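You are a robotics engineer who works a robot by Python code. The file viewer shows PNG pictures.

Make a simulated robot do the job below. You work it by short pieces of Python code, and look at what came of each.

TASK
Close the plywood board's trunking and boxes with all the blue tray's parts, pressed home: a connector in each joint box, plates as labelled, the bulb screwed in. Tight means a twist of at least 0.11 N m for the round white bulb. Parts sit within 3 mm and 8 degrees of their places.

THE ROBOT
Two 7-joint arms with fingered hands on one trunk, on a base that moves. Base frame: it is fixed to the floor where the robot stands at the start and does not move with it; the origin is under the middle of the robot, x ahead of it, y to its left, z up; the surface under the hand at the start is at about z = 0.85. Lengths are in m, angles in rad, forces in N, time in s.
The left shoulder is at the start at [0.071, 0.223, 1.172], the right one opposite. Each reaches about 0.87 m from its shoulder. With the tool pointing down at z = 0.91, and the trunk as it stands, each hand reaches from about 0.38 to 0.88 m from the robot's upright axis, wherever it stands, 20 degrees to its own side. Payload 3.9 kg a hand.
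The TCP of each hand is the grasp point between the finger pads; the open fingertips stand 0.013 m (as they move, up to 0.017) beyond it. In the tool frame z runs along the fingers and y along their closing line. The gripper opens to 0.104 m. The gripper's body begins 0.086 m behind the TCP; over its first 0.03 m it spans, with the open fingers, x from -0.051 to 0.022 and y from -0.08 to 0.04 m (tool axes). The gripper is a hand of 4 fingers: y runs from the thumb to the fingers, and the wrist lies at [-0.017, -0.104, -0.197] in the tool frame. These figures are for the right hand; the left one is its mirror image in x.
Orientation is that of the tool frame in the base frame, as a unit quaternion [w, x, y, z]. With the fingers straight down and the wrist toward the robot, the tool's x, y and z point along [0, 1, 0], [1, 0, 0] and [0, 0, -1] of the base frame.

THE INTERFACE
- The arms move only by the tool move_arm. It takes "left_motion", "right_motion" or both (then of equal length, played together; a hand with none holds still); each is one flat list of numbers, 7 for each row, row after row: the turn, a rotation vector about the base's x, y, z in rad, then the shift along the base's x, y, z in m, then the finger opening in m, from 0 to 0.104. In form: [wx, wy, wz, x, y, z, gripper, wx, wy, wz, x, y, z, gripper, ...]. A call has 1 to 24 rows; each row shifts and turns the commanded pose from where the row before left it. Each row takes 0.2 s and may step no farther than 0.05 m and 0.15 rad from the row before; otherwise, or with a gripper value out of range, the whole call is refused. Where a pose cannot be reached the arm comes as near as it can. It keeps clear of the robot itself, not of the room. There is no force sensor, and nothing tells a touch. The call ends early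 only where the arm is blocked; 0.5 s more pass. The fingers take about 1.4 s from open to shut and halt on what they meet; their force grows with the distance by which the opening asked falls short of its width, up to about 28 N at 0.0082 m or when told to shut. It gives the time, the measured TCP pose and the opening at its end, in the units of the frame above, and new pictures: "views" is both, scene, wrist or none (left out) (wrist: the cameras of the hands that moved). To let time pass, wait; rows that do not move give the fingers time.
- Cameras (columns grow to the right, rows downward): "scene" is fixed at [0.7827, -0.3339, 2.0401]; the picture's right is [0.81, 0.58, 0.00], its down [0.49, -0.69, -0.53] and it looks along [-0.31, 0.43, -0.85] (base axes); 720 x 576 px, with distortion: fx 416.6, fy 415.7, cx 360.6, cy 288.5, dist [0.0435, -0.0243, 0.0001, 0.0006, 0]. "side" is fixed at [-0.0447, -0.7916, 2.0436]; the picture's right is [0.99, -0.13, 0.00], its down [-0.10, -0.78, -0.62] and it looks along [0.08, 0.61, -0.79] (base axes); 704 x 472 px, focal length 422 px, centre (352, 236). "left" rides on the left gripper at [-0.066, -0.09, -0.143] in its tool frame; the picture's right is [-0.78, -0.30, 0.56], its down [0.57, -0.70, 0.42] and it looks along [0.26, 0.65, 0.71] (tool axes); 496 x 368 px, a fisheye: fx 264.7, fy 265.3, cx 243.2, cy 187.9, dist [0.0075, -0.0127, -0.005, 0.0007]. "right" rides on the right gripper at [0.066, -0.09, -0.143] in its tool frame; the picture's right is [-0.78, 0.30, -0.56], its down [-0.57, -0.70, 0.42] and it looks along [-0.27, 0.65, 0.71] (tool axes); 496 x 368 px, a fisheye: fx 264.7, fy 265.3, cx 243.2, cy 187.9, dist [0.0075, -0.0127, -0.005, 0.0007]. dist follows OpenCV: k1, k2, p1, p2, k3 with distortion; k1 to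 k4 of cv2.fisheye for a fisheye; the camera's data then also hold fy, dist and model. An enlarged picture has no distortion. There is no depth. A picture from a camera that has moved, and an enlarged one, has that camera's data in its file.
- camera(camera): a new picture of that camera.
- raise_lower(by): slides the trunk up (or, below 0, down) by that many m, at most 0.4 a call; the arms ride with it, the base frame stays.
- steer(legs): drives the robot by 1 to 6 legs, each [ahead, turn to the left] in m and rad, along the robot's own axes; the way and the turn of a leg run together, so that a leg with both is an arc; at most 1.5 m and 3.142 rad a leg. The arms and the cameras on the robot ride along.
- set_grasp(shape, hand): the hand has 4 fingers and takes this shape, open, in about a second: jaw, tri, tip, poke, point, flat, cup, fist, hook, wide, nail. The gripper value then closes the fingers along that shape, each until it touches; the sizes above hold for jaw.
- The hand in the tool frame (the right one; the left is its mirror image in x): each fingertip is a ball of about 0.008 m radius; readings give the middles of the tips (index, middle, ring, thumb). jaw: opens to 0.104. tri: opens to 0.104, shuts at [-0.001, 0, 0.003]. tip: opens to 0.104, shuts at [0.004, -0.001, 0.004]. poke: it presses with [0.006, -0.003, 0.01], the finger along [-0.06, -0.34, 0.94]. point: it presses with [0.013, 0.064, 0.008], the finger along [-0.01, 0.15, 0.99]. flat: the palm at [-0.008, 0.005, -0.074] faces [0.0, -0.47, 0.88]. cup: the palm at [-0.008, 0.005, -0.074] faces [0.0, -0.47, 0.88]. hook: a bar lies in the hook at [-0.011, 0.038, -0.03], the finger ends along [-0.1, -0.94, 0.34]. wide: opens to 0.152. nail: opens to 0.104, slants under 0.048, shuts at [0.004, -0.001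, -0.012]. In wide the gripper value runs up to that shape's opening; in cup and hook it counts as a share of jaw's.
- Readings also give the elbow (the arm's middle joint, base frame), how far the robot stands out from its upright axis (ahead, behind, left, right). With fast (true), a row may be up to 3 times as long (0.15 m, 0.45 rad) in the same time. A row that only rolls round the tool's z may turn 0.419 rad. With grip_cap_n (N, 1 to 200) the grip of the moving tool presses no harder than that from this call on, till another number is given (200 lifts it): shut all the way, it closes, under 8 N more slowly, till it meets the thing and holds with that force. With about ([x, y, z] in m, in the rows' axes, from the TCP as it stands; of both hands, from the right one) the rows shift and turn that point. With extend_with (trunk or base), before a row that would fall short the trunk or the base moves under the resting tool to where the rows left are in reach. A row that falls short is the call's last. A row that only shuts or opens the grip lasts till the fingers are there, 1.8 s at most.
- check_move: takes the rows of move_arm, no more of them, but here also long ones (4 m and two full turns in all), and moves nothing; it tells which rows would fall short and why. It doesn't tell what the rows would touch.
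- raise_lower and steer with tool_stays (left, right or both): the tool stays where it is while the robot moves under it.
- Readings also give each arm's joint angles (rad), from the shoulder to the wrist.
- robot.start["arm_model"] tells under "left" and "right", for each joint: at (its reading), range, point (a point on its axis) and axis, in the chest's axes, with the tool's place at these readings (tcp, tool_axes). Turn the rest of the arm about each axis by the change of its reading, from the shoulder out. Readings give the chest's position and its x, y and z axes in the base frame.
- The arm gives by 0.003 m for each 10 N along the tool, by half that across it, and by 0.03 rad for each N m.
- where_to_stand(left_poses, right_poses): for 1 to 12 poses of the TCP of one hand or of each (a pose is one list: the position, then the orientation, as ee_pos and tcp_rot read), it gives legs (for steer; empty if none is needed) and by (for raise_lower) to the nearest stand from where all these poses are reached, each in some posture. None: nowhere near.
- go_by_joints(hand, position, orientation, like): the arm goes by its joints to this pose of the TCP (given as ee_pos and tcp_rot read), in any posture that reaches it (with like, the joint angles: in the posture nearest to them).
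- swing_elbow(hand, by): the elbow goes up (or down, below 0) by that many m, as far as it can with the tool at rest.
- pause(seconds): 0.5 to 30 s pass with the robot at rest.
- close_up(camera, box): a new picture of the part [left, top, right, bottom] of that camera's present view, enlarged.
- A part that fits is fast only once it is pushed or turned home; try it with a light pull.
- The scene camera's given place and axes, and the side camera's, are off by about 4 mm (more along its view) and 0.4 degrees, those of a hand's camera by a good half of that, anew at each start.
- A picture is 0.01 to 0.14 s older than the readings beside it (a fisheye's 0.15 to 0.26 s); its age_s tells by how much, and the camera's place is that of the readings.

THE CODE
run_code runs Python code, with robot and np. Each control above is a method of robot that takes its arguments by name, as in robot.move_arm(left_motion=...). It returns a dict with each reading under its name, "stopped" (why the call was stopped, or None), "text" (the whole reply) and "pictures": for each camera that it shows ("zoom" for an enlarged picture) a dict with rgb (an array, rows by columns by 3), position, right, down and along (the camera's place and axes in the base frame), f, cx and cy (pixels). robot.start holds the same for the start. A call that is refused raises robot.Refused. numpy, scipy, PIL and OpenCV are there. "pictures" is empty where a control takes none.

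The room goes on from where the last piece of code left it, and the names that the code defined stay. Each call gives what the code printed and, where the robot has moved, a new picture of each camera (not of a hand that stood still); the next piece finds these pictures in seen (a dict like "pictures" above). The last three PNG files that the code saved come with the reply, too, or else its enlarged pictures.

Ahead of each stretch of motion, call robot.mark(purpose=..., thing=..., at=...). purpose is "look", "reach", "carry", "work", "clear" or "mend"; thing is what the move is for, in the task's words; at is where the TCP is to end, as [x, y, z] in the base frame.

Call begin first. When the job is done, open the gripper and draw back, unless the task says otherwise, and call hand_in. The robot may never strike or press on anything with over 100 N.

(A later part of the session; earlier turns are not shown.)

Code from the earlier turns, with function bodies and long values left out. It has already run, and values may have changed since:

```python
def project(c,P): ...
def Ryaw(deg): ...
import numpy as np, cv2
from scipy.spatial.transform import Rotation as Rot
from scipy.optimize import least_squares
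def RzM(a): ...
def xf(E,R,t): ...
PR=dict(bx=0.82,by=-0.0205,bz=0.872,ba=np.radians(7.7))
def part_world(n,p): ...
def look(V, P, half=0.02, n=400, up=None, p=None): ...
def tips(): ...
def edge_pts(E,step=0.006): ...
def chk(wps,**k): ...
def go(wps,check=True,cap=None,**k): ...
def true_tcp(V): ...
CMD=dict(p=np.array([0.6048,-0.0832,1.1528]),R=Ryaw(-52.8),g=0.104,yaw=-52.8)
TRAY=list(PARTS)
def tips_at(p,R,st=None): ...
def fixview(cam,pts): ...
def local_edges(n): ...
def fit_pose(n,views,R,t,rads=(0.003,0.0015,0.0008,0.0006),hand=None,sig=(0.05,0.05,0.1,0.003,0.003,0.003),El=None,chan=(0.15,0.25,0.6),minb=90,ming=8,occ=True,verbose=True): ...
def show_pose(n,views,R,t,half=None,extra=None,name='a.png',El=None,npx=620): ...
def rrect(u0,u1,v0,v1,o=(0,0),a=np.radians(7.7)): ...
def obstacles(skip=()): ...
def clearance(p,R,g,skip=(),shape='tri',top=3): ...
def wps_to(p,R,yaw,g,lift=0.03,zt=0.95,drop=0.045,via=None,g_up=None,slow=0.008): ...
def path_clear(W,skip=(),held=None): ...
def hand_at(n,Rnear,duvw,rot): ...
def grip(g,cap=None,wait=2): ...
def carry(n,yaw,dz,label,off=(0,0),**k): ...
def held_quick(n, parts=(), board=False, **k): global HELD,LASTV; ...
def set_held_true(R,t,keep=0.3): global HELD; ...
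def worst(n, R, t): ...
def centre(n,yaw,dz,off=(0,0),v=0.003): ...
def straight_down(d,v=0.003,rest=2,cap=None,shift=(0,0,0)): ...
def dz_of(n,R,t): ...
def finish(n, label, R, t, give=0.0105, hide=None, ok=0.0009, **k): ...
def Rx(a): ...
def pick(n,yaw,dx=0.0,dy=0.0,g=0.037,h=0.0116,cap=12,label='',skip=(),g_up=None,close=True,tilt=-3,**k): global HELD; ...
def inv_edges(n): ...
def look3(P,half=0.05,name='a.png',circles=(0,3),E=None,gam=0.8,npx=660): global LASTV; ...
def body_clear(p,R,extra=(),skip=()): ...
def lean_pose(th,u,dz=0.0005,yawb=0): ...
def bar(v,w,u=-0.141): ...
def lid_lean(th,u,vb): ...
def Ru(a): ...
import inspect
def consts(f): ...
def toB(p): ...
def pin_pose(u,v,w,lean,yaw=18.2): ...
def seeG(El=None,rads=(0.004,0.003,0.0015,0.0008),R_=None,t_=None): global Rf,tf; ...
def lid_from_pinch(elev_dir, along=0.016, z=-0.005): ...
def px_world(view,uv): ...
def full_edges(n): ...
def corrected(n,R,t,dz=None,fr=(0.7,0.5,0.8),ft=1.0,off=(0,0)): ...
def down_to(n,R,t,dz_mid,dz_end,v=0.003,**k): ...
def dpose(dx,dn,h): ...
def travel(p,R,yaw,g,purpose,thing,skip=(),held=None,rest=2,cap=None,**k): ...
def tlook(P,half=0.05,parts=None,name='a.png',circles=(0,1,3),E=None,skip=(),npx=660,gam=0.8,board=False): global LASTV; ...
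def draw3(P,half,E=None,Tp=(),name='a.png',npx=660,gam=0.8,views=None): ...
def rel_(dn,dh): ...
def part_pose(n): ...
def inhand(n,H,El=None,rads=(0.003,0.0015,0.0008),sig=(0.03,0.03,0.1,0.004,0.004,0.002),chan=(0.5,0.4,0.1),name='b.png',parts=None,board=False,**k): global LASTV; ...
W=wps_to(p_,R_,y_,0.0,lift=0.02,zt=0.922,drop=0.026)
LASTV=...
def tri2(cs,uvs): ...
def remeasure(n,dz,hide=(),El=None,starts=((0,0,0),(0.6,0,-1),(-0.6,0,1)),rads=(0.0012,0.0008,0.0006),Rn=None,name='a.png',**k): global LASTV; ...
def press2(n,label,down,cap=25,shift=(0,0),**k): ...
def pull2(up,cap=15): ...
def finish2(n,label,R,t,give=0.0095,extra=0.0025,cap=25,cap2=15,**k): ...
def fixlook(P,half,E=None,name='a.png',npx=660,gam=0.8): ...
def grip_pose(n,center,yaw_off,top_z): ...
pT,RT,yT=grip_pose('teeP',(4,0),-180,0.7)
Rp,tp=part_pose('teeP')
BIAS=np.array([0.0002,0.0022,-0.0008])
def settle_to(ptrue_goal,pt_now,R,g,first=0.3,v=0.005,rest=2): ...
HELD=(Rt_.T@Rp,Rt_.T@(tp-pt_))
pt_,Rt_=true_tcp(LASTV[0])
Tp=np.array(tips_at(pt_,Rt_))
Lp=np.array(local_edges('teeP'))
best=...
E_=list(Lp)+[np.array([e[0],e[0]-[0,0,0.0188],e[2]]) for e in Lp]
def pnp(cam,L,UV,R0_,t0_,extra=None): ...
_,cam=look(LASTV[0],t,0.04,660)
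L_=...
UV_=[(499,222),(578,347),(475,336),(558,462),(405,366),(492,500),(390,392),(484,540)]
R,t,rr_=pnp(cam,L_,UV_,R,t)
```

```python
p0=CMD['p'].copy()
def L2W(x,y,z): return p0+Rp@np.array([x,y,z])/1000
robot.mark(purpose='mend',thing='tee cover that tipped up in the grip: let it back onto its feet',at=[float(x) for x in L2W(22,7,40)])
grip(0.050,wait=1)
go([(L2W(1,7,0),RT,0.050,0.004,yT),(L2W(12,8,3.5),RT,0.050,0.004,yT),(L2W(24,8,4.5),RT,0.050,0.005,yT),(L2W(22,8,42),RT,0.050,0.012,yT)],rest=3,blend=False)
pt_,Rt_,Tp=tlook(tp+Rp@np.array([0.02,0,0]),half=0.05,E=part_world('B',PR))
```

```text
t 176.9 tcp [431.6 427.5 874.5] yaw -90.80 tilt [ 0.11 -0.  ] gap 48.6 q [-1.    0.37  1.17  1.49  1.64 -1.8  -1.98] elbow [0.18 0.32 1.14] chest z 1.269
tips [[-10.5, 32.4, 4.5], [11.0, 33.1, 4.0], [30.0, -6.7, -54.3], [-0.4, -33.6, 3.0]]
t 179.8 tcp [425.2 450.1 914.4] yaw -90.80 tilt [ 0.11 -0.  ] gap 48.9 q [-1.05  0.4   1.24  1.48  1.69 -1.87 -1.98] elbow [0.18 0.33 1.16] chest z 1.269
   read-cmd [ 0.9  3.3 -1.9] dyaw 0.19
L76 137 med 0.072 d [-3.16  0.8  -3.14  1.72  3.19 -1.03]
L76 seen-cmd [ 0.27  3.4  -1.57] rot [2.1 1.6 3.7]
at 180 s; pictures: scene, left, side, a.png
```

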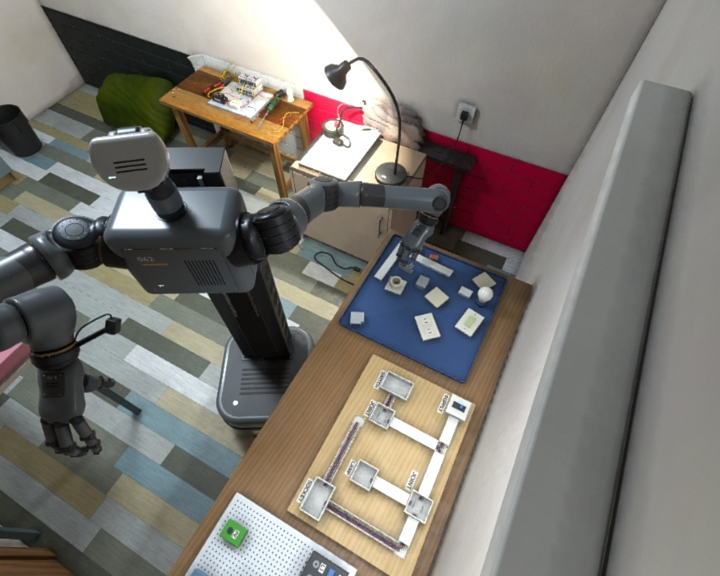

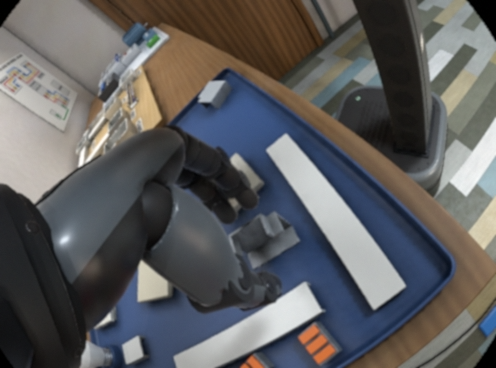

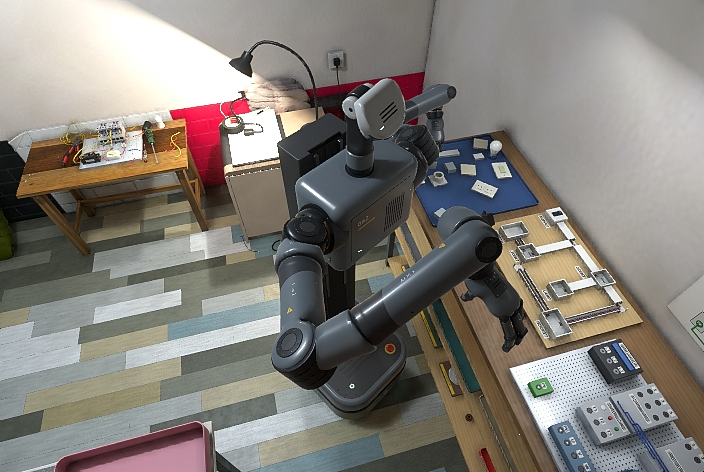

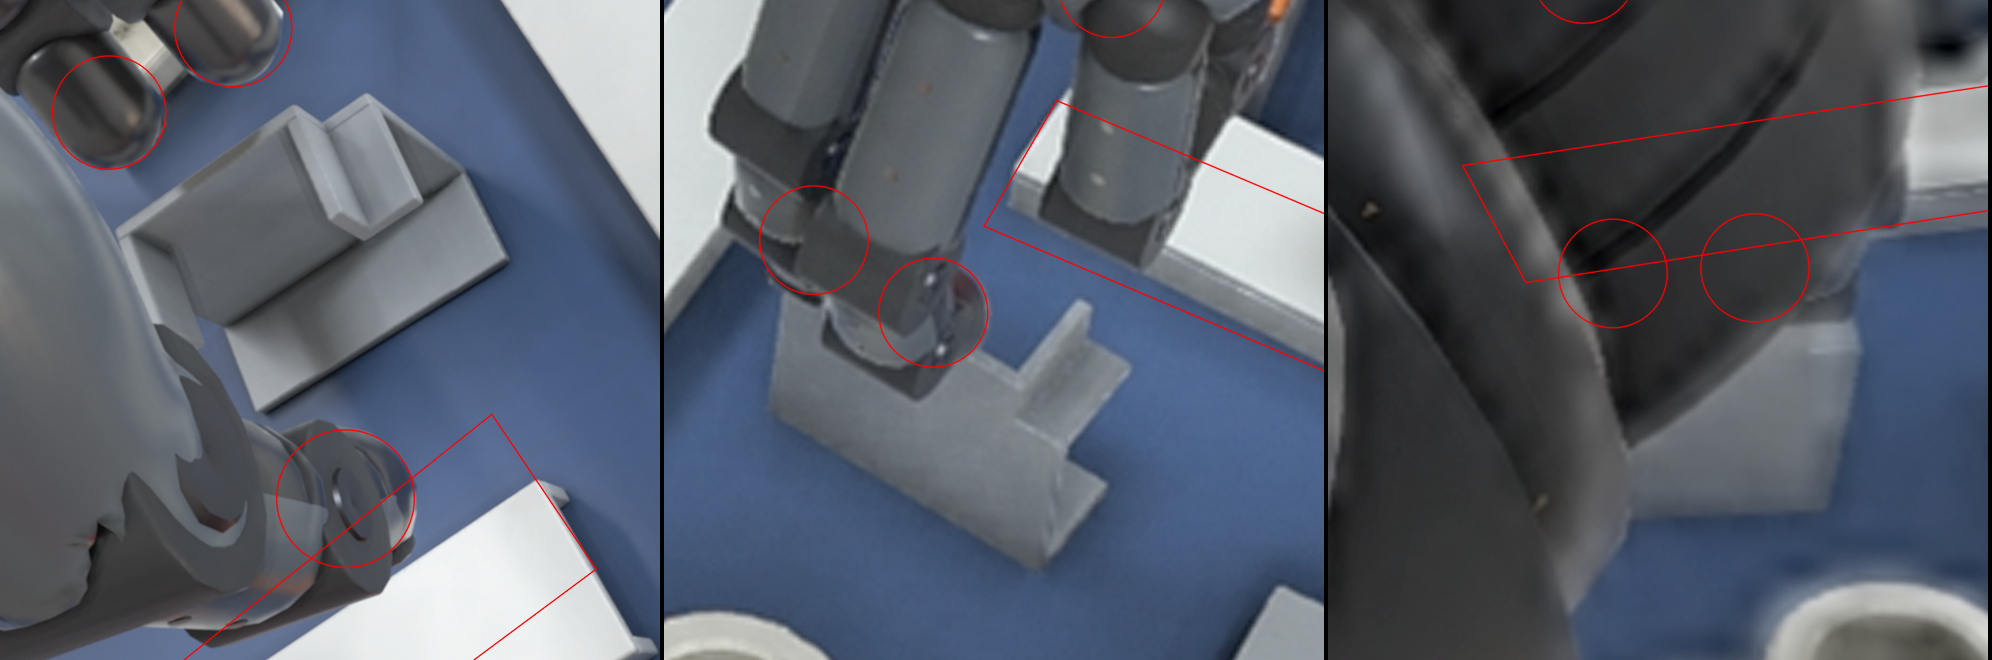

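```python
_,cam=look(LASTV[0],tp+Rp@np.array([0.02,0,0]),0.05,660)
L_=[(-16.9,25,-18.8),(-16.9,-25,-18.8),(16.9,25,0),(16.9,25,-18.8),(25,16.9,0),(25,-16.9,0),(16.9,16.9,-18.8)]
UV_=[(508,261),(260,412),(367,94),(422,200),(295,106),(116,235),(365,240)]
Ry=Rot.from_rotvec([0,-np.pi/2,0]).as_matrix()
def onwall(R,t): return np.array([((R@np.array(c)/1000+t)[2]-PR['tz'])*2e4 for c in [(-16.9,25,-18.8),(-16.9,-25,-18.8),(-16.9,0,0)]])
R,t,rr_=pnp(cam,L_,UV_,Rp@Ry,tp+Rp@np.array([-0.012,0,0]),onwall); print(rr_)
print(np.degrees(Rot.from_matrix(Rp.T@R@Ry.T).as_rotvec()),Rp.T@(t-tp)*1000)
RTs,tTs=R,t
draw3(t,0.04,xf(np.array(E_),R,t),Tp[[0,1,3]])
def refit_tray(n,views,R0_=None,t0_=None,rads=(0.004,0.003,0.0015,0.0008),hand=None,show=None,store=True,**k):
    Rq,tq=part_pose(n); R0_=Rq if R0_ is None else R0_; t0_=tq if t0_ is None else t0_
    R,t=fit_pose(n,views,R0_,t0_,hand=hand,rads=rads,sig=(0.001,0.001,0.1,0.005,0.005,0.0001),chan=(0.5,0.4,0.1),occ=False,**k)
    if show: show_pose(n,views,R,t,name=show,El=k.get('El'))
    a=np.arctan2(R[1,0],R[0,0]); a=PR[n+'.a']+(a-PR[n+'.a']+np.pi)%(2*np.pi)-np.pi
    print('  %s at'%n,np.round(t[:2]*1000,1),'%.1f deg'%np.degrees(a))
    if store: PR[n+'.x'],PR[n+'.y'],PR[n+'.a']=t[0],t[1],a
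    return R,t
RB,tB=part_pose('B'); pe=edge_pts(part_world('B',PR))
VB=[LASTV[0],fixview('scene',np.concatenate([pe,pe+[0,0.012,0]])),fixview('side',pe)]
draw3(tB,0.11,part_world('B',PR),name='b.png',views=VB)
```

```text
[ 2.1  2.3  0.5  2.4  1.   2.  -4.6  2.  -0.5  1.6 -3.  -2.5  4.6 -7.5 -1.1 -1.7  2.7]
[ 0.038   0.6284 -0.6012] [-1.2685  0.278  -1.7451]
at 180 s; pictures: a.png, b.png
```

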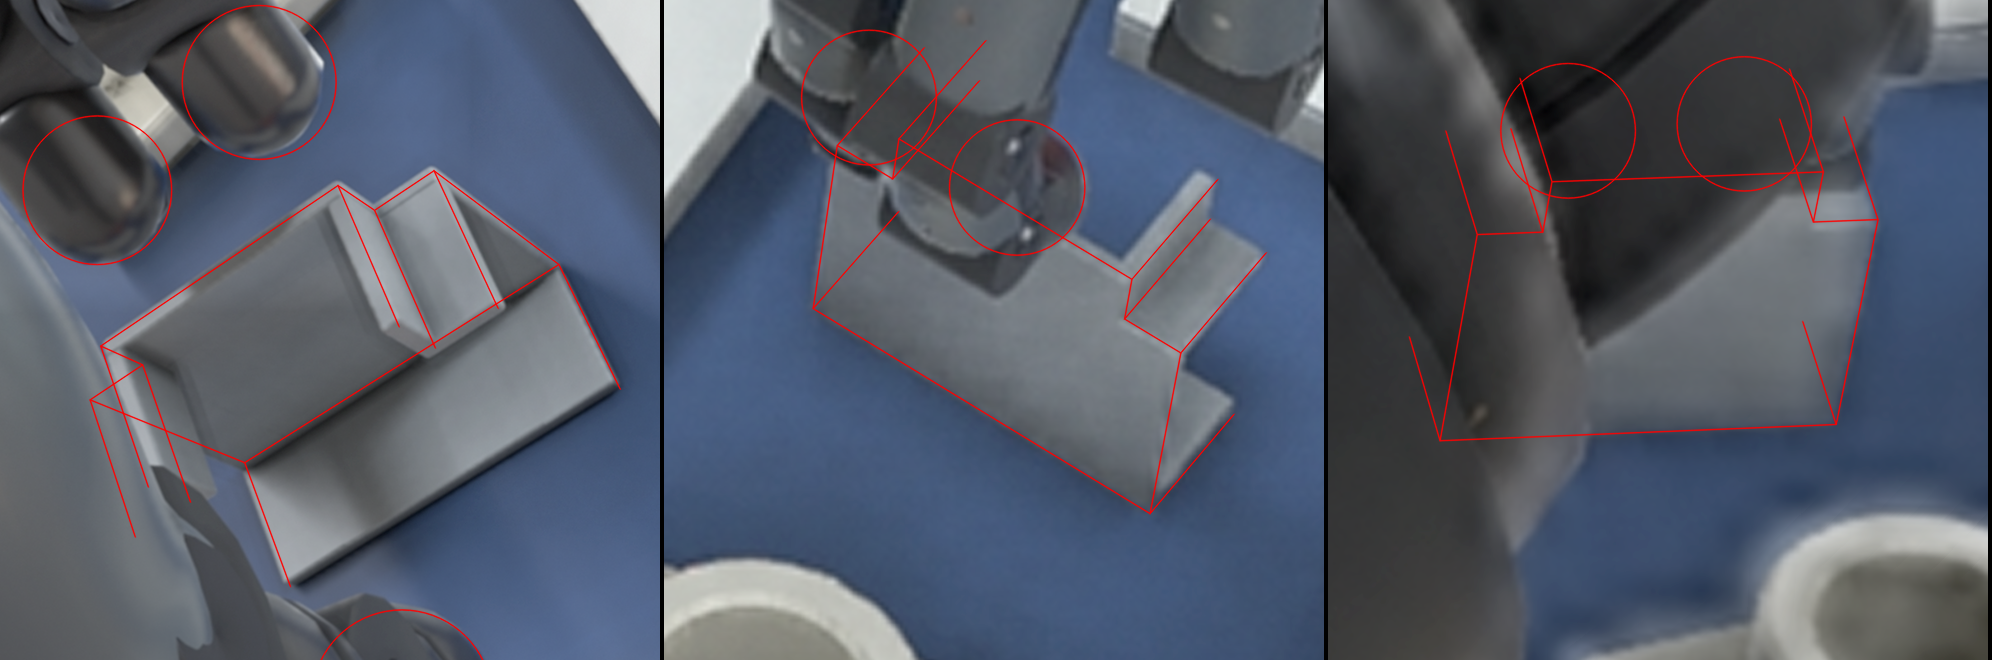

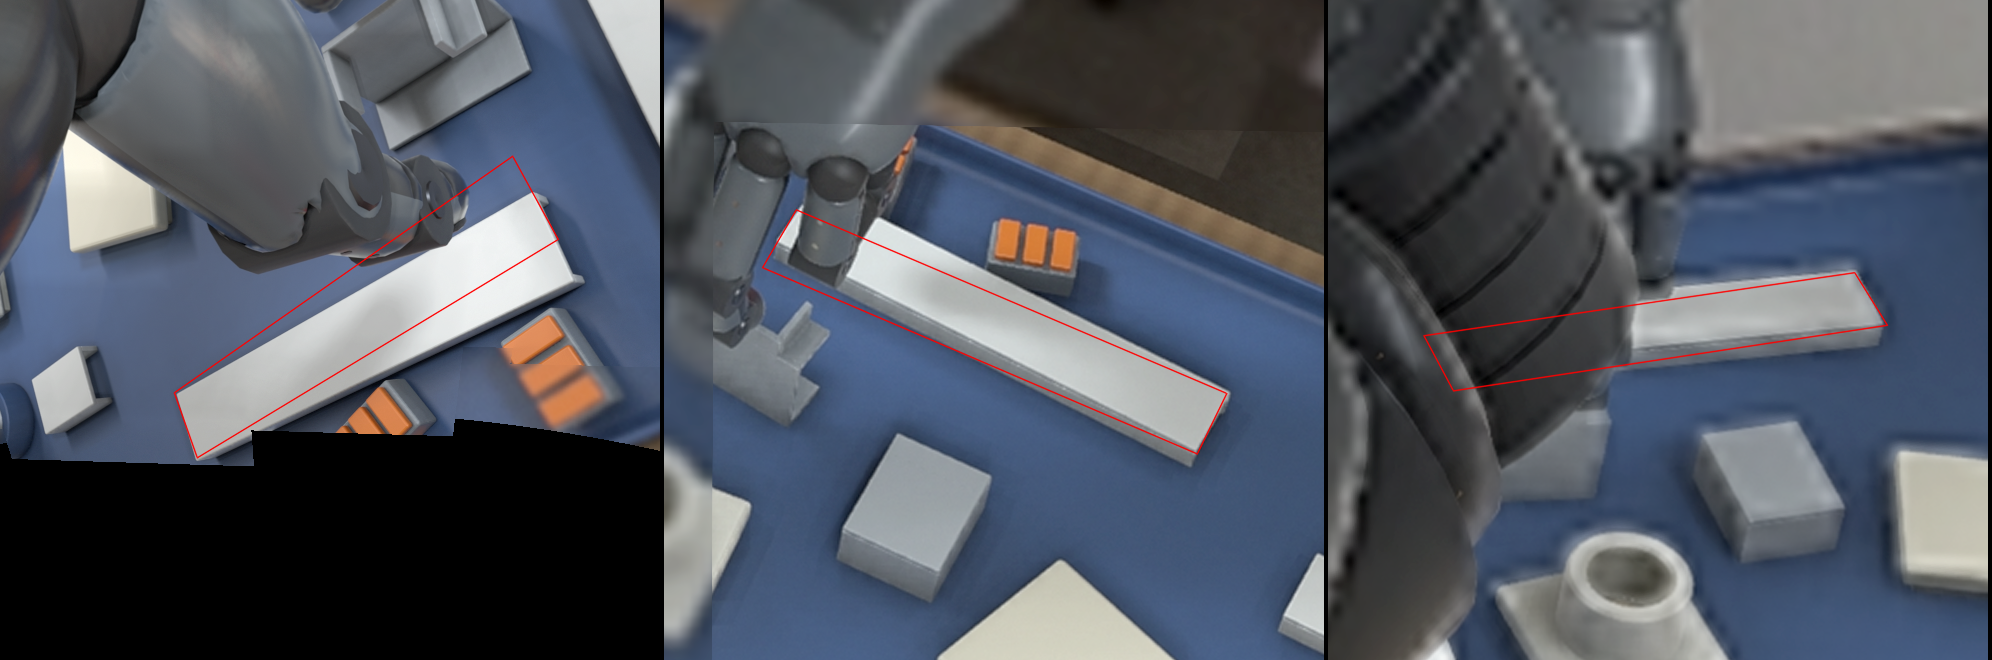

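```python
RB,tB=part_pose('B'); a_=np.radians(-4.6)
R,t=refit_tray('B',VB,RzM(a_)@RB,tB+np.array([0,0.0062,0]),hand=(pt_,Rt_))
_obst=obstacles
o0=_obst()[0]; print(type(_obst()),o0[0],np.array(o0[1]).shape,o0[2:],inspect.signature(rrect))
c_=tTs+RTs@np.array([0,0,-0.0094])
EXTRA={'teeStand':(rrect(-0.0094,0.0094,-0.025,0.025,c_[0],c_[1],PR['teeP.a']),PR['tz'],PR['tz']+0.042)}
def obstacles(skip=()):
    return list(_obst(skip))+[(k,)+v for k,v in EXTRA.items() if k not in skip]
print(np.round(EXTRA['teeStand'][0]*1000))
def lid_pick_pose(n,yaw_off,dx=0.0,h=12.4):
    Rp,tp=part_pose(n); yaw=np.degrees(PR[n+'.a'])+yaw_off; R=Ryaw(yaw)
    p=tp+Rp@np.array([dx,0,0])/1000+R@np.array([-0.0012,0.0007,0]); p[2]=PR['tz']+h/1000
    return p,R,yaw
pH,RH,yH=lid_pick_pose('H',90); print(yH,clearance(pH,RH,0.038,skip=('H',)),body_clear(pH,RH,skip=('H',))[:3])
W=wps_to(pH+np.array([0,0,0.012])-BIAS,RH,yH,0.038,lift=0.02,zt=0.975,drop=0.06); path_clear(W,skip=('H',)); print(chk(W))
```

```text
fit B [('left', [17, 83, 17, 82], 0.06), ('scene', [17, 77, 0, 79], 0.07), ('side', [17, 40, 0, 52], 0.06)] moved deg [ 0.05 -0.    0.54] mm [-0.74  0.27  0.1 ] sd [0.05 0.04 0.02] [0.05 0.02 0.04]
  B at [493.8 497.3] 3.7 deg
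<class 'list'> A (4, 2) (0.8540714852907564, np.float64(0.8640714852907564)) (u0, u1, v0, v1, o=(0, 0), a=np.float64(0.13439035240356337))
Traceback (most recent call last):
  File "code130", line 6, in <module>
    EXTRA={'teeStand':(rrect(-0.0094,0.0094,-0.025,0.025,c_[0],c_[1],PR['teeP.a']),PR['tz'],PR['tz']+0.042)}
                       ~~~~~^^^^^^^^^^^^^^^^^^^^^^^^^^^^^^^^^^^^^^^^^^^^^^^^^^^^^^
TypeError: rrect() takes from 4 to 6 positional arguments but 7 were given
at 180 s; pictures: none, as the robot has not moved
```

```python
EXTRA={'teeStand':(rrect(-0.0094,0.0094,-0.025,0.025,(c_[0],c_[1]),PR['teeP.a']),PR['tz'],PR['tz']+0.042)}
def obstacles(skip=()):
    return list(_obst(skip))+[(k,)+v for k,v in EXTRA.items() if k not in skip]
print(np.round(EXTRA['teeStand'][0]*1000).tolist())
def lid_pick_pose(n,yaw_off,dx=0.0,h=12.4):
    Rp,tp=part_pose(n); yaw=np.degrees(PR[n+'.a'])+yaw_off; R=Ryaw(yaw)
    p=tp+Rp@np.array([dx,0,0])/1000+R@np.array([-0.0012,0.0007,0]); p[2]=PR['tz']+h/1000
    return p,R,yaw
pH,RH,yH=lid_pick_pose('H',90); print(yH,clearance(pH,RH,0.038,skip=('H',)),body_clear(pH,RH,skip=('H',))[:3])
W=wps_to(pH+np.array([0,0,0.012])-BIAS,RH,yH,0.038,lift=0.02,zt=0.975,drop=0.06); path_clear(W,skip=('H',)); print(chk(W))
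print([(np.round(w[0]*1000).tolist(),w[1] if np.isscalar(w[1]) else 'R') for w in W])
for yy_ in (-85.6,-75): print(yy_,chk(wps_to(pH,Ryaw(yy_),yy_,0.038,lift=0.02,zt=0.96,drop=0.06)))
```

```text
, [0.0, 0.0], [0.0, 0.0], [0.0, 0.0], [0.0, 0.0], [0.0, 0.0], [0.0, 0.0], [0.0, 0.0], [0.0, 0.0], [0.0, 0.0], [0.0, 0.0], [0.0, 0.0], [0.0, 0.0], [0.0, 0.0], [0.0, 0.0], [0.0, 0.0], [0.0, 0.0], [0.0, 0.0], [0.0, 0.0], [0.0, 0.0], [0.0, 0.0], [0.0, 0.0], [0.0, 0.0], [0.0, 0.0], [0.0, 0.0], [0.0, 0.0], [0.0, 0.0], [0.0, 0.0], [0.0, 0.0], [0.0, 0.0], [0.0, 0.0], [0.0, 0.0], [0.0, 0.0], [0.0, 0.0], [0.0, 0.0], [0.0, 0.0], [0.0, 0.0], [0.0, 0.0], [0.0, 0.0], [0.0, 0.0], [0.0, 0.0], [0.0, 0.0], [0.0, 0.0], [0.0, 0.0], [0.0, 0.0], [0.0, 0.0], [0.0, 0.0], [0.0, 0.0], [0.0, 0.0], [0.0, 0.0], [0.0, 0.0], [0.0, 0.0], [0.0, 0.0], [0.0, 0.0], [0.0, 0.0], [0.0, 0.0], [0.0, 0.0], [0.0, 0.0], [0.0, 0.0], [0.0, 0.0], [0.0, 0.0], [0.0, 0.0], [0.0, 0.0], [0.0, 0.0], [0.0, 0.0], [0.0, 0.0], [0.0, 0.0], [0.0, 0.0], [0.0, 0.0], [0.0, 0.0], [0.0, 0.0], [0.0, 0.0], [0.0, 0.0], [0.0, 0.0], [0.0, 0.0], [0.0, 0.0], [0.0, 0.0], [0.0, 0.0], [0.0, 0.0], [0.0, 0.0], [0.0, 0.0], [0.0, 0.0], [0.0, 0.0], [0.0, 0.0], [0.0, 0.0], [0.0, 0.0], [0.0, 0.0], [0.0, 0.0], [0.0, 0.0], [0.0, 0.0], [0.0, 0.0], [0.0, 0.0], [0.0, 0.0], [0.0, 0.0], [0.0, 0.0], [0.0, 0.0], [0.0, 0.0], [0.0, 0.0], [0.0, 0.0], [0.0, 0.0], [0.0, 0.0], [0.0, 0.0], [0.0, 0.0], [0.0, 0.0], [0.0, 0.0], [0.0, 0.0], [0.0, 0.0], [0.0, 0.0], [0.0, 0.0], [0.0, 0.0], [0.0, 0.0], [0.0, 0.0], [0.0, 0.0], [0.0, 0.0], [0.0, 0.0], [0.0, 0.0], [0.0, 0.0], [0.0, 0.0], [0.0, 0.0], [0.0, 0.0], [0.0, 0.0], [0.0, 0.0], [0.0, 0.0], [0.0, 0.0], [0.0, 0.0], [0.0, 0.0], [0.0, 0.0], [0.0, 0.0], [0.0, 0.0], [0.0, 0.0], [0.0, 0.0], [0.0, 0.0], [0.0, 0.0], [0.0, 0.0], [0.0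, 0.0], [0.0, 0.0], [0.0, 0.0], [0.0, 0.0], [0.0, 0.0], [0.0, 0.0], [0.0, 0.0], [0.0, 0.0], [0.0, 0.0], [0.0, 0.0], [0.0, 0.0], [0.0, 0.0], [0.0, 0.0], [0.0, 0.0], [0.0, 0.0], [0.0, 0.0], [0.0, 0.0], [0.0, 0.0], [0.0, 0.0], [0.0, 0.0], [0.0, 0.0], [0.0, 0.0], [0.0, 0.0], [0.0, 0.0], [0.0, 0.0], [0.0, 0.0], [0.0, 0.0], [0.0, 0.0], [0.0, 0.0], [0.0, 0.0], [0.0, 0.0], [0.0, 0.0], [0.0, 0.0], [0.0, 0.0], [0.0, 0.0], [0.0, 0.0], [0.0, 0.0], [0.0, 0.0], [0.0, 0.0], [0.0, 0.0], [0.0, 0.0], [0.0, 0.0], [0.0, 0.0], [0.0, 0.0], [0.0, 0.0], [0.0, 0.0], [0.0, 0.0], [0.0, 0.0], [0.0, 0.0], [0.0, 0.0], [0.0, 0.0], [0.0, 0.0], [0.0, 0.0], [0.0, 0.0], [0.0, 0.0], [0.0, 0.0], [0.0, 0.0], [0.0, 0.0], [0.0, 0.0], [0.0, 0.0], [0.0, 0.0], [0.0, 0.0], [0.0, 0.0], [0.0, 0.0], [0.0, 0.0], [0.0, 0.0], [0.0, 0.0], [0.0, 0.0], [0.0, 0.0], [0.0, 0.0], [0.0, 0.0], [0.0, 0.0], [0.0, 0.0], [0.0, 0.0], [0.0, 0.0], [0.0, 0.0], [0.0, 0.0], [0.0, 0.0], [0.0, 0.0], [0.0, 0.0], [0.0, 0.0], [0.0, 0.0], [0.0, 0.0], [0.0, 0.0], [0.0, 0.0], [0.0, 0.0], [0.0, 0.0], [0.0, 0.0], [0.0, 0.0], [0.0, 0.0], [0.0, 0.0], [0.0, 0.0], [0.0, 0.0], [0.0, 0.0], [0.0, 0.0], [0.0, 0.0], [0.0, 0.0], [0.0, 0.0], [0.0, 0.0], [0.0, 0.0], [0.0, 0.0], [0.0, 0.0], [0.0, 0.0], [0.0, 0.0], [0.0, 0.0], [0.0, 0.0], [0.0, 0.0], [0.0, 0.0], [0.0, 0.0], [0.0, 0.0], [0.0, 0.0], [0.0, 0.0], [0.0, 0.0], [0.0, 0.0], [0.0, 0.0], [0.0, 0.0], [0.0, 0.0], [0.0, 0.0], [0.0, 0.0], [0.0, 0.0], [0.0, 0.0], [0.0, 0.0], [0.0, 0.0], [0.0, 0.0], [0.0, 0.0], [0.0, 0.0], [0.0, 0.0], [0.0, 0.0], [0.0, 0.0], [0.0, 0.0], [0.0, 0.0], [0.0, 0.0], [0.0, 0.0], [0.0, 0.0], [0.0, 0.0], [0.0, 0.0], [0.0, 0.0], [0.0, 0.0], [0.0, 0.0], [0.0, 0.0], [0.0, 0.0], [0.0, 0.0], [0.0, 0.0], [0.0, 0.0], [0.0, 0.0], [0.0, 0.0], [0.0, 0.0], [0.0, 0.0], [0.0, 0.0], [0.0, 0.0], [0.0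, 0.0], [0.0, 0.0], [0.0, 0.0], [0.0, 0.0], [0.0, 0.0], [0.0, 0.0], [0.0, 0.0], [0.0, 0.0], [0.0, 0.0], [0.0, 0.0], [0.0, 0.0], [0.0, 0.0], [0.0, 0.0], [0.0, 0.0], [0.0, 0.0], [0.0, 0.0], [0.0, 0.0], [0.0, 0.0], [0.0, 0.0], [0.0, 0.0], [0.0, 0.0], [0.0, 0.0], [0.0, 0.0], [0.0, 0.0], [0.0, 0.0], [0.0, 0.0], [0.0, 0.0], [0.0, 0.0], [0.0, 0.0], [0.0, 0.0], [0.0, 0.0], [0.0, 0.0], [0.0, 0.0], [0.0, 0.0], [0.0, 0.0], [0.0, 0.0], [0.0, 0.0], [0.0, 0.0], [0.0, 0.0], [0.0, 0.0], [0.0, 0.0], [0.0, 0.0], [0.0, 0.0], [0.0, 0.0], [0.0, 0.0], [0.0, 0.0], [0.0, 0.0], [0.0, 0.0], [0.0, 0.0], [0.0, 0.0], [0.0, 0.0], [0.0, 0.0], [0.0, 0.0], [0.0, 0.0], [0.0, 0.0], [0.0, 0.0], [0.0, 0.0], [0.0, 0.0], [0.0, 0.0], [0.0, 0.0], [0.0, 0.0], [0.0, 0.0], [0.0, 0.0], [0.0, 0.0], [0.0, 0.0], [0.0, 0.0], [0.0, 0.0], [0.0, 0.0], [0.0, 0.0], [0.0, 0.0], [0.0, 0.0], [0.0, 0.0], [0.0, 0.0], [0.0, 0.0], [0.0, 0.0], [0.0, 0.0], [0.0, 0.0], [0.0, 0.0], [0.0, 0.0], [0.0, 0.0], [0.0, 0.0], [0.0, 0.0], [0.0, 0.0], [0.0, 0.0], [0.0, 0.0], [0.0, 0.0], [0.0, 0.0], [0.0, 0.0], [0.0, 0.0], [0.0, 0.0], [0.0, 0.0], [0.0, 0.0], [0.0, 0.0], [0.0, 0.0], [0.0, 0.0], [0.0, 0.0], [0.0, 0.0], [0.0, 0.0], [0.0, 0.0], [0.0, 0.0], [0.0, 0.0], [0.0, 0.0], [0.0, 0.0], [0.0, 0.0], [0.0, 0.0], [0.0, 0.0], [0.0, 0.0], [0.0, 0.0], [0.0, 0.0], [0.0, 0.0], [0.0, 0.0], [0.0, 0.0], [0.0, 0.0], [0.0, 0.0], [0.0, 0.0], [0.0, 0.0], [0.0, 0.0], [0.0, 0.0], [0.0, 0.0], [0.0, 0.0], [0.0, 0.0], [0.0, 0.0], [0.0, 0.0], [0.0, 0.0], [0.0, 0.0], [0.0, 0.0], [0.0, 0.0], [0.0, 0.0], [0.0, 0.0], [0.0, 0.0], [0.0, 0.0], [0.0, 0.0], [0.0, 0.0], [0.0, 0.0], [0.0, 0.0], [0.0, 0.0], [0.0, 0.0], [0.0, 0.0], [0.0, 0.0], [0.0, 0.0], [0.0, 0.0], [0.0, 0.0], [0.0, 0.0], [0.0, 0.0], [0.0, 0.0], [0.0, 0.0], [0.0, 0.0], [0.0, 0.0], [0.0, 0.0], [0.0, 0.0], [0.0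, 0.0], [0.0, 0.0], [0.0, 0.0], [0.0, 0.0], [0.0, 0.0], [0.0, 0.0], [0.0, 0.0], [0.0, 0.0], [0.0, 0.0], [0.0, 0.0], [0.0, 0.0], [0.0, 0.0], [0.0, 0.0], [0.0, 0.0], [0.0, 0.0], [0.0, 0.0], [0.0, 0.0], [0.0, 0.0], [0.0, 0.0], [0.0, 0.0], [0.0, 0.0], [0.0, 0.0], [0.0, 0.0], [0.0, 0.0], [0.0, 0.0], [0.0, 0.0], [0.0, 0.0], [0.0, 0.0], [0.0, 0.0], [0.0, 0.0], [0.0, 0.0], [0.0, 0.0], [0.0, 0.0], [0.0, 0.0], [0.0, 0.0], [0.0, 0.0], [0.0, 0.0], [0.0, 0.0], [0.0, 0.0], [0.0, 0.0], [0.0, 0.0], [0.0, 0.0], [0.0, 0.0], [0.0, 0.0], [0.0, 0.0], [0.0, 0.0], [0.0, 0.0], [0.0, 0.0], [0.0, 0.0], [0.0, 0.0], [0.0, 0.0], [0.0, 0.0], [0.0, 0.0], [0.0, 0.0], [0.0, 0.0], [0.0, 0.0], [0.0, 0.0], [0.0, 0.0], [0.0, 0.0], [0.0, 0.0], [0.0, 0.0], [0.0, 0.0], [0.0, 0.0], [0.0, 0.0], [0.0, 0.0], [0.0, 0.0], [0.0, 0.0], [0.0, 0.0], [0.0, 0.0], [0.0, 0.0], [0.0, 0.0], [0.0, 0.0], [0.0, 0.0], [0.0, 0.0], [0.0, 0.0], [0.0, 0.0], [0.0, 0.0], [0.0, 0.0], [0.0, 0.0], [0.0, 0.0], [0.0, 0.0], [0.0, 0.0], [0.0, 0.0], [0.0, 0.0], [0.0, 0.0], [0.0, 0.0], [0.0, 0.0], [0.0, 0.0], [0.0, 0.0], [0.0, 0.0], [0.0, 0.0], [0.0, 0.0], [0.0, 0.0], [0.0, 0.0], [0.0, 0.0], [0.0, 0.0], [0.0, 0.0], [0.0, 0.0], [0.0, 0.0], [0.0, 0.0], [0.0, 0.0], [0.0, 0.0], [0.0, 0.0], [0.0, 0.0], [0.0, 0.0], [0.0, 0.0], [0.0, 0.0], [0.0, 0.0], [0.0, 0.0], [0.0, 0.0], [0.0, 0.0], [0.0, 0.0], [0.0, 0.0], [0.0, 0.0], [0.0, 0.0], [0.0, 0.0], [0.0, 0.0], [0.0, 0.0], [0.0, 0.0], [0.0, 0.0], [0.0, 0.0], [0.0, 0.0]]
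94.4329052744908 [(5.1, 'jl2'), (26.8, 'bulb'), (31.7, 'swP')] [(17.9, 'bulb', 9), (36.6, 'jl2', 7), (38.5, 'table', 7)]
rows 31 17 36 56 67 68 70 74 74 74 75 76 78 81 85 90 92 88 83 78 73 68 64 60 52 35 28 28 21 17 15 15
True
[([424.0, 447.0, 936.0], 'R'), ([451.0, 449.0, 975.0], np.float64(-76.15782381847025)), ([621.0, 461.0, 975.0], np.float64(83.30742294234118)), ([648.0, 463.0, 939.0], 'R'), ([648.0, 463.0, 893.0], 'R'), ([648.0, 463.0, 879.0], 'R')]
left hand would fall short: row 7, 8, 9, 11 (row 7: the arm is stretched; short by 0.016 m and 0.0 rad; no clear posture reaches the last pose from here; it does with the tool turned by [0.401, -0.332, 0.0] rad about the base axes; with extend_with the robot looks for a place from which the rows are in reach)
left fingertips at the last pose, as now bent (base frame): [[0.641, 0.435, 0.861], [0.662, 0.436, 0.861], [0.678, 0.478, 0.919], [0.646, 0.502, 0.862]]
-85.6 False
left hand would fall short: row 8, 9, 10 (row 8: the arm is stretched; short by 0.028 m and 0.0 rad; the last pose is in reach with the trunk moved by -0.15 m; with extend_with the robot looks for a place from which the rows are in reach)
left fingertips at the last pose, as now bent (base frame): [[0.647, 0.434, 0.861], [0.668, 0.439, 0.861], [0.676, 0.483, 0.919], [0.64, 0.501, 0.862]]
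-75 False
at 180 s; pictures: scene, side
```

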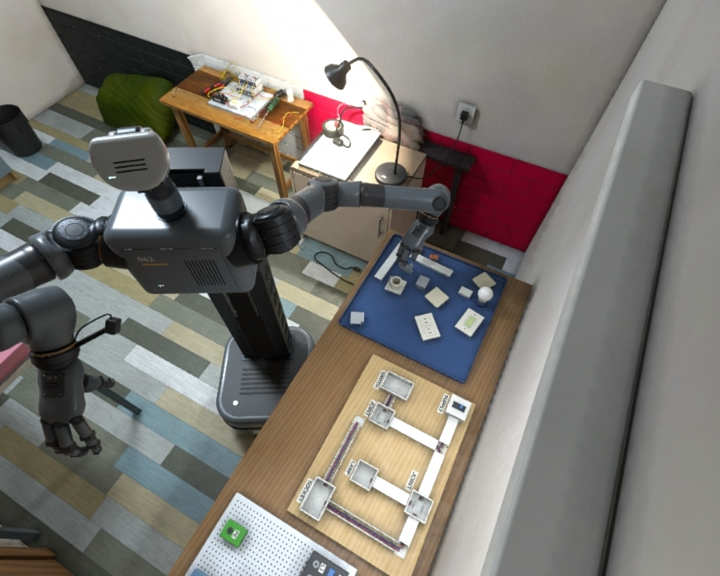

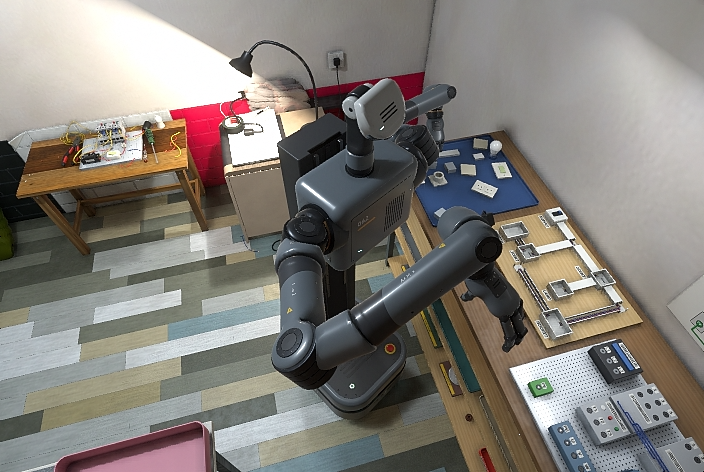

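```python
pB,RB_,yB=lid_pick_pose('B',-90,dx=23); print(yB,clearance(pB,RB_,0.037,skip=('B',)),body_clear(pB,RB_,skip=('B',))[:3])
b_=np.array([0.0002,0.003,-0.001])
W=[(CMD['p']+np.array([0.012,0.01,0.012]),RT,0.037,0.02,yT),(pB+np.array([-0.008,-0.004,0.045])-b_,yB,0.037,0.03),(pB+np.array([0,0,0.013])-b_,yB,0.037,0.012)]
path_clear(W,skip=('B',)); print(chk(W))
robot.mark(purpose='reach',thing='trunking lid B (socket to end cap)',at=[float(x) for x in pB])
go(W,check=False,rest=3)
pt_,Rt_,Tp=tlook(pB+np.array([-0.01,0.005,0]),half=0.05,E=part_world('B',PR))
Rp,tp=part_pose('B'); print('tips in part',[np.round(Rp.T@(q-tp)*1000,1) for q in Tp[[0,1,3]]])
```

```text
-86.30337794523514 [(2.6, 'c1'), (19.4, 'rim'), (20.7, 'capP')] [(38.5, 'table', 7), (41.0, 'capP', 7), (51.3, 'c1', 7)]
rows 9 14 18 14 30 29 18 9:c1 6:c1 6:c1
True
t 182.1 tcp [515.7 496.3 880.2] yaw -85.99 tilt [-0.11 -0.  ] gap 36.9 q [-0.8   0.85  1.16  0.72  1.59 -1.83 -2.17] elbow [0.32 0.33 1.17] chest z 1.269
   read-cmd [ 0.3  1.3 -0.3] dyaw 0.32
L77 189 med 0.086 d [ 2.68 -3.72 -4.54  0.25  2.06 -0.74]
L77 seen-cmd [ 0.66  2.03 -0.49] rot [-5.5  0.8  3.3]
tips in part [array([ 13.3, -27. ,  11.8]), array([ 33.3, -27.9,  12. ]), array([21.8, 25. , 12.8])]
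at 182 s; pictures: scene, left, side, a.png
```

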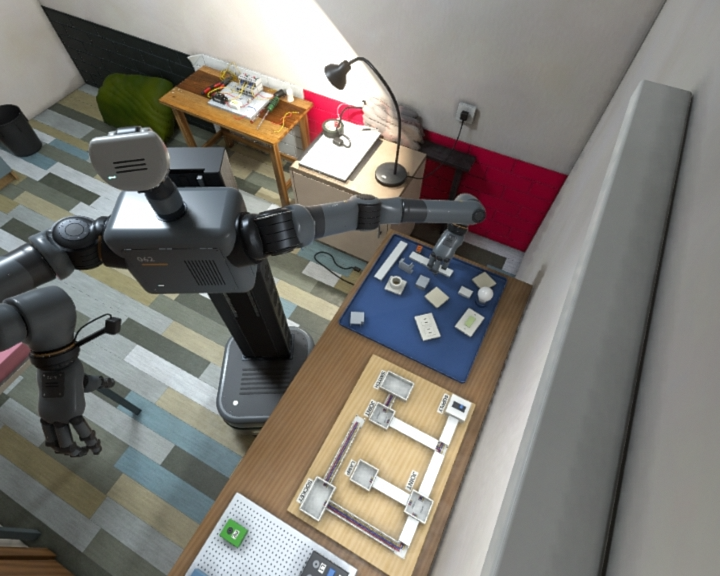

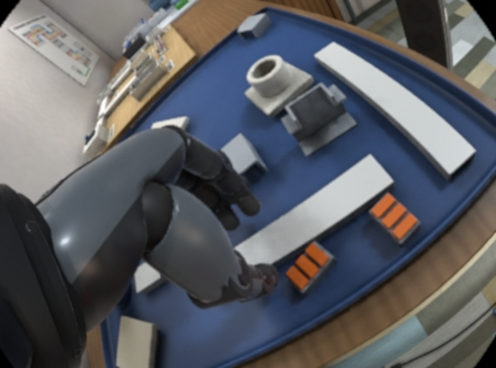

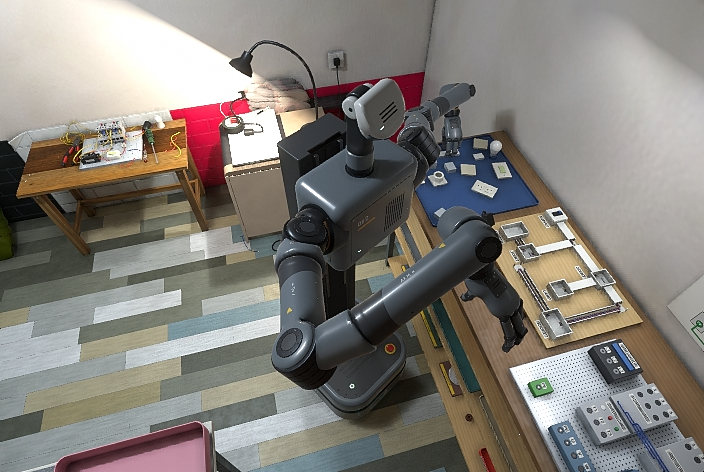

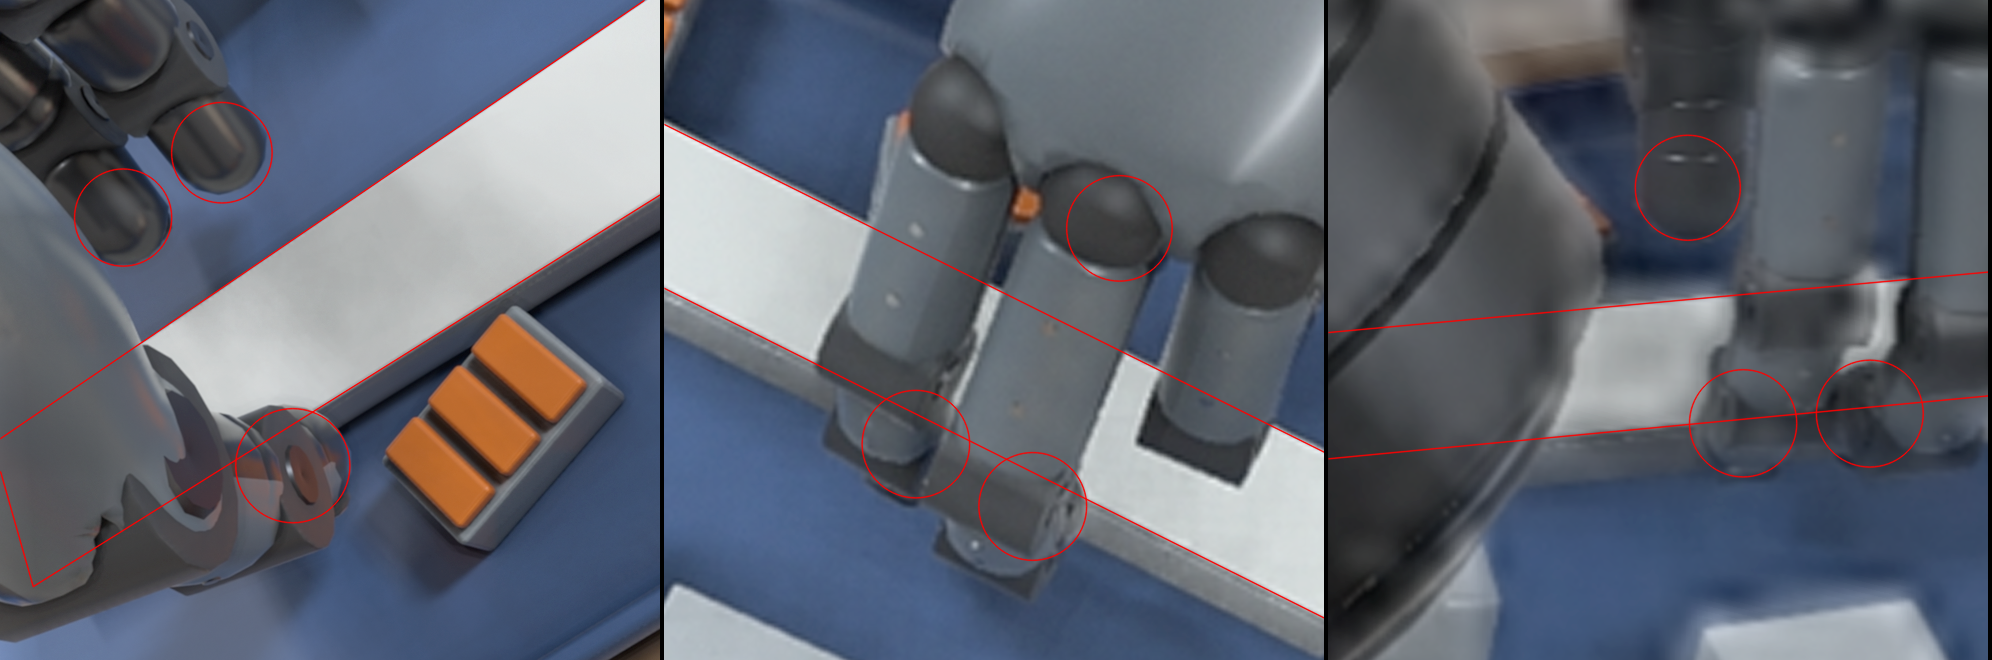

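```python
VC1=LASTV[0]
pB[2]=PR['tz']+0.0116
settle_to(pB,pt_,RB_,0.037,first=0.3,rest=2)
HELD=(RB_.T@Rp,RB_.T@(tp-(pB+np.array([0,0,0.0012])))); print(HELD[1]*1000)
grip(0.0,cap=10,wait=2)
TRAY.remove('B')
robot.mark(purpose='carry',thing='trunking lid B (socket to end cap)',at=[float(x) for x in CMD['p']+np.array([0,0,0.022])])
go([(CMD['p']+np.array([0,0,0.008]),CMD['R'],0.0,0.004,yB),(CMD['p']+np.array([0,0,0.020]),CMD['R'],0.0,0.008,yB)],rest=3,blend=False)
tips()
H2,R,t=inhand('B',HELD,occ=False,rads=(0.004,0.003,0.0015,0.0008))
pt_,Rt_=true_tcp(LASTV[0]); Tp=np.array(tips_at(pt_,Rt_)); print('tips in part',[np.round(R.T@(q-t)*1000,1) for q in Tp[[0,1,3]]])
```

```text
t 183.4 tcp [515.6 500.3 866.5] yaw -85.99 tilt [0. 0.] gap 35.9 q [-0.76  0.89  1.13  0.61  1.57 -1.81 -2.24] elbow [0.34 0.32 1.17] chest z 1.272
   read-cmd [0.6 4.3 0.3] dyaw 0.32
[-21.8  -0.7   2.8]
t 185.3 tcp [515.1 500.9 867.6] yaw -86.10 tilt [0.23 0.12] gap 22.3 q [-0.76  0.88  1.13  0.62  1.57 -1.81 -2.23] elbow [0.34 0.32 1.17] chest z 1.272
tips [[-8.3, 17.0, 3.8], [11.3, 17.5, 2.9], [30.1, -6.5, -61.3], [0.2, -23.0, 2.6]]
t 186.8 tcp [512.7 499.1 886. ] yaw -86.10 tilt [-0.12  0.11] gap 22.7 q [-0.82  0.83  1.18  0.76  1.6  -1.83 -2.15] elbow [0.32 0.33 1.16] chest z 1.271
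   read-cmd [-2.3  3.1 -0.2] dyaw 0.20
tips [[-7.5, 18.3, 3.5], [10.9, 17.5, 3.2], [29.8, -5.1, -63.5], [0.1, -22.1, 3.8]]
L78 167 med 0.083 d [-0.1  -0.54 -4.35  2.57  1.58 -1.38]
L78 seen-cmd [-1.64  2.66 -1.11] rot [-1.5  2.3  3.4]
 fit B [('left', [0, 52, 17, 47], 0.03), ('scene', [17, 52, 17, 63], 0.03), ('side', [16, 6, 0, 16], 0.09)] moved deg [ 0.71 -1.53  1.44] mm [ 0.86  0.25 -0.29] sd [0.15 0.06 0.04] [0.05 0.03 0.05]
  in hand [-20.93  -0.89   3.09] change mm [ 0.87 -0.19  0.29] deg [ 0.6   1.58 -1.44]
tips in part [array([ 12.9, -19.5,  -0.6]), array([ 31.3, -19.2,  -0.8]), array([21.5, 20.7, -1.5])]
at 187 s; pictures: scene, left, side, b.png
```

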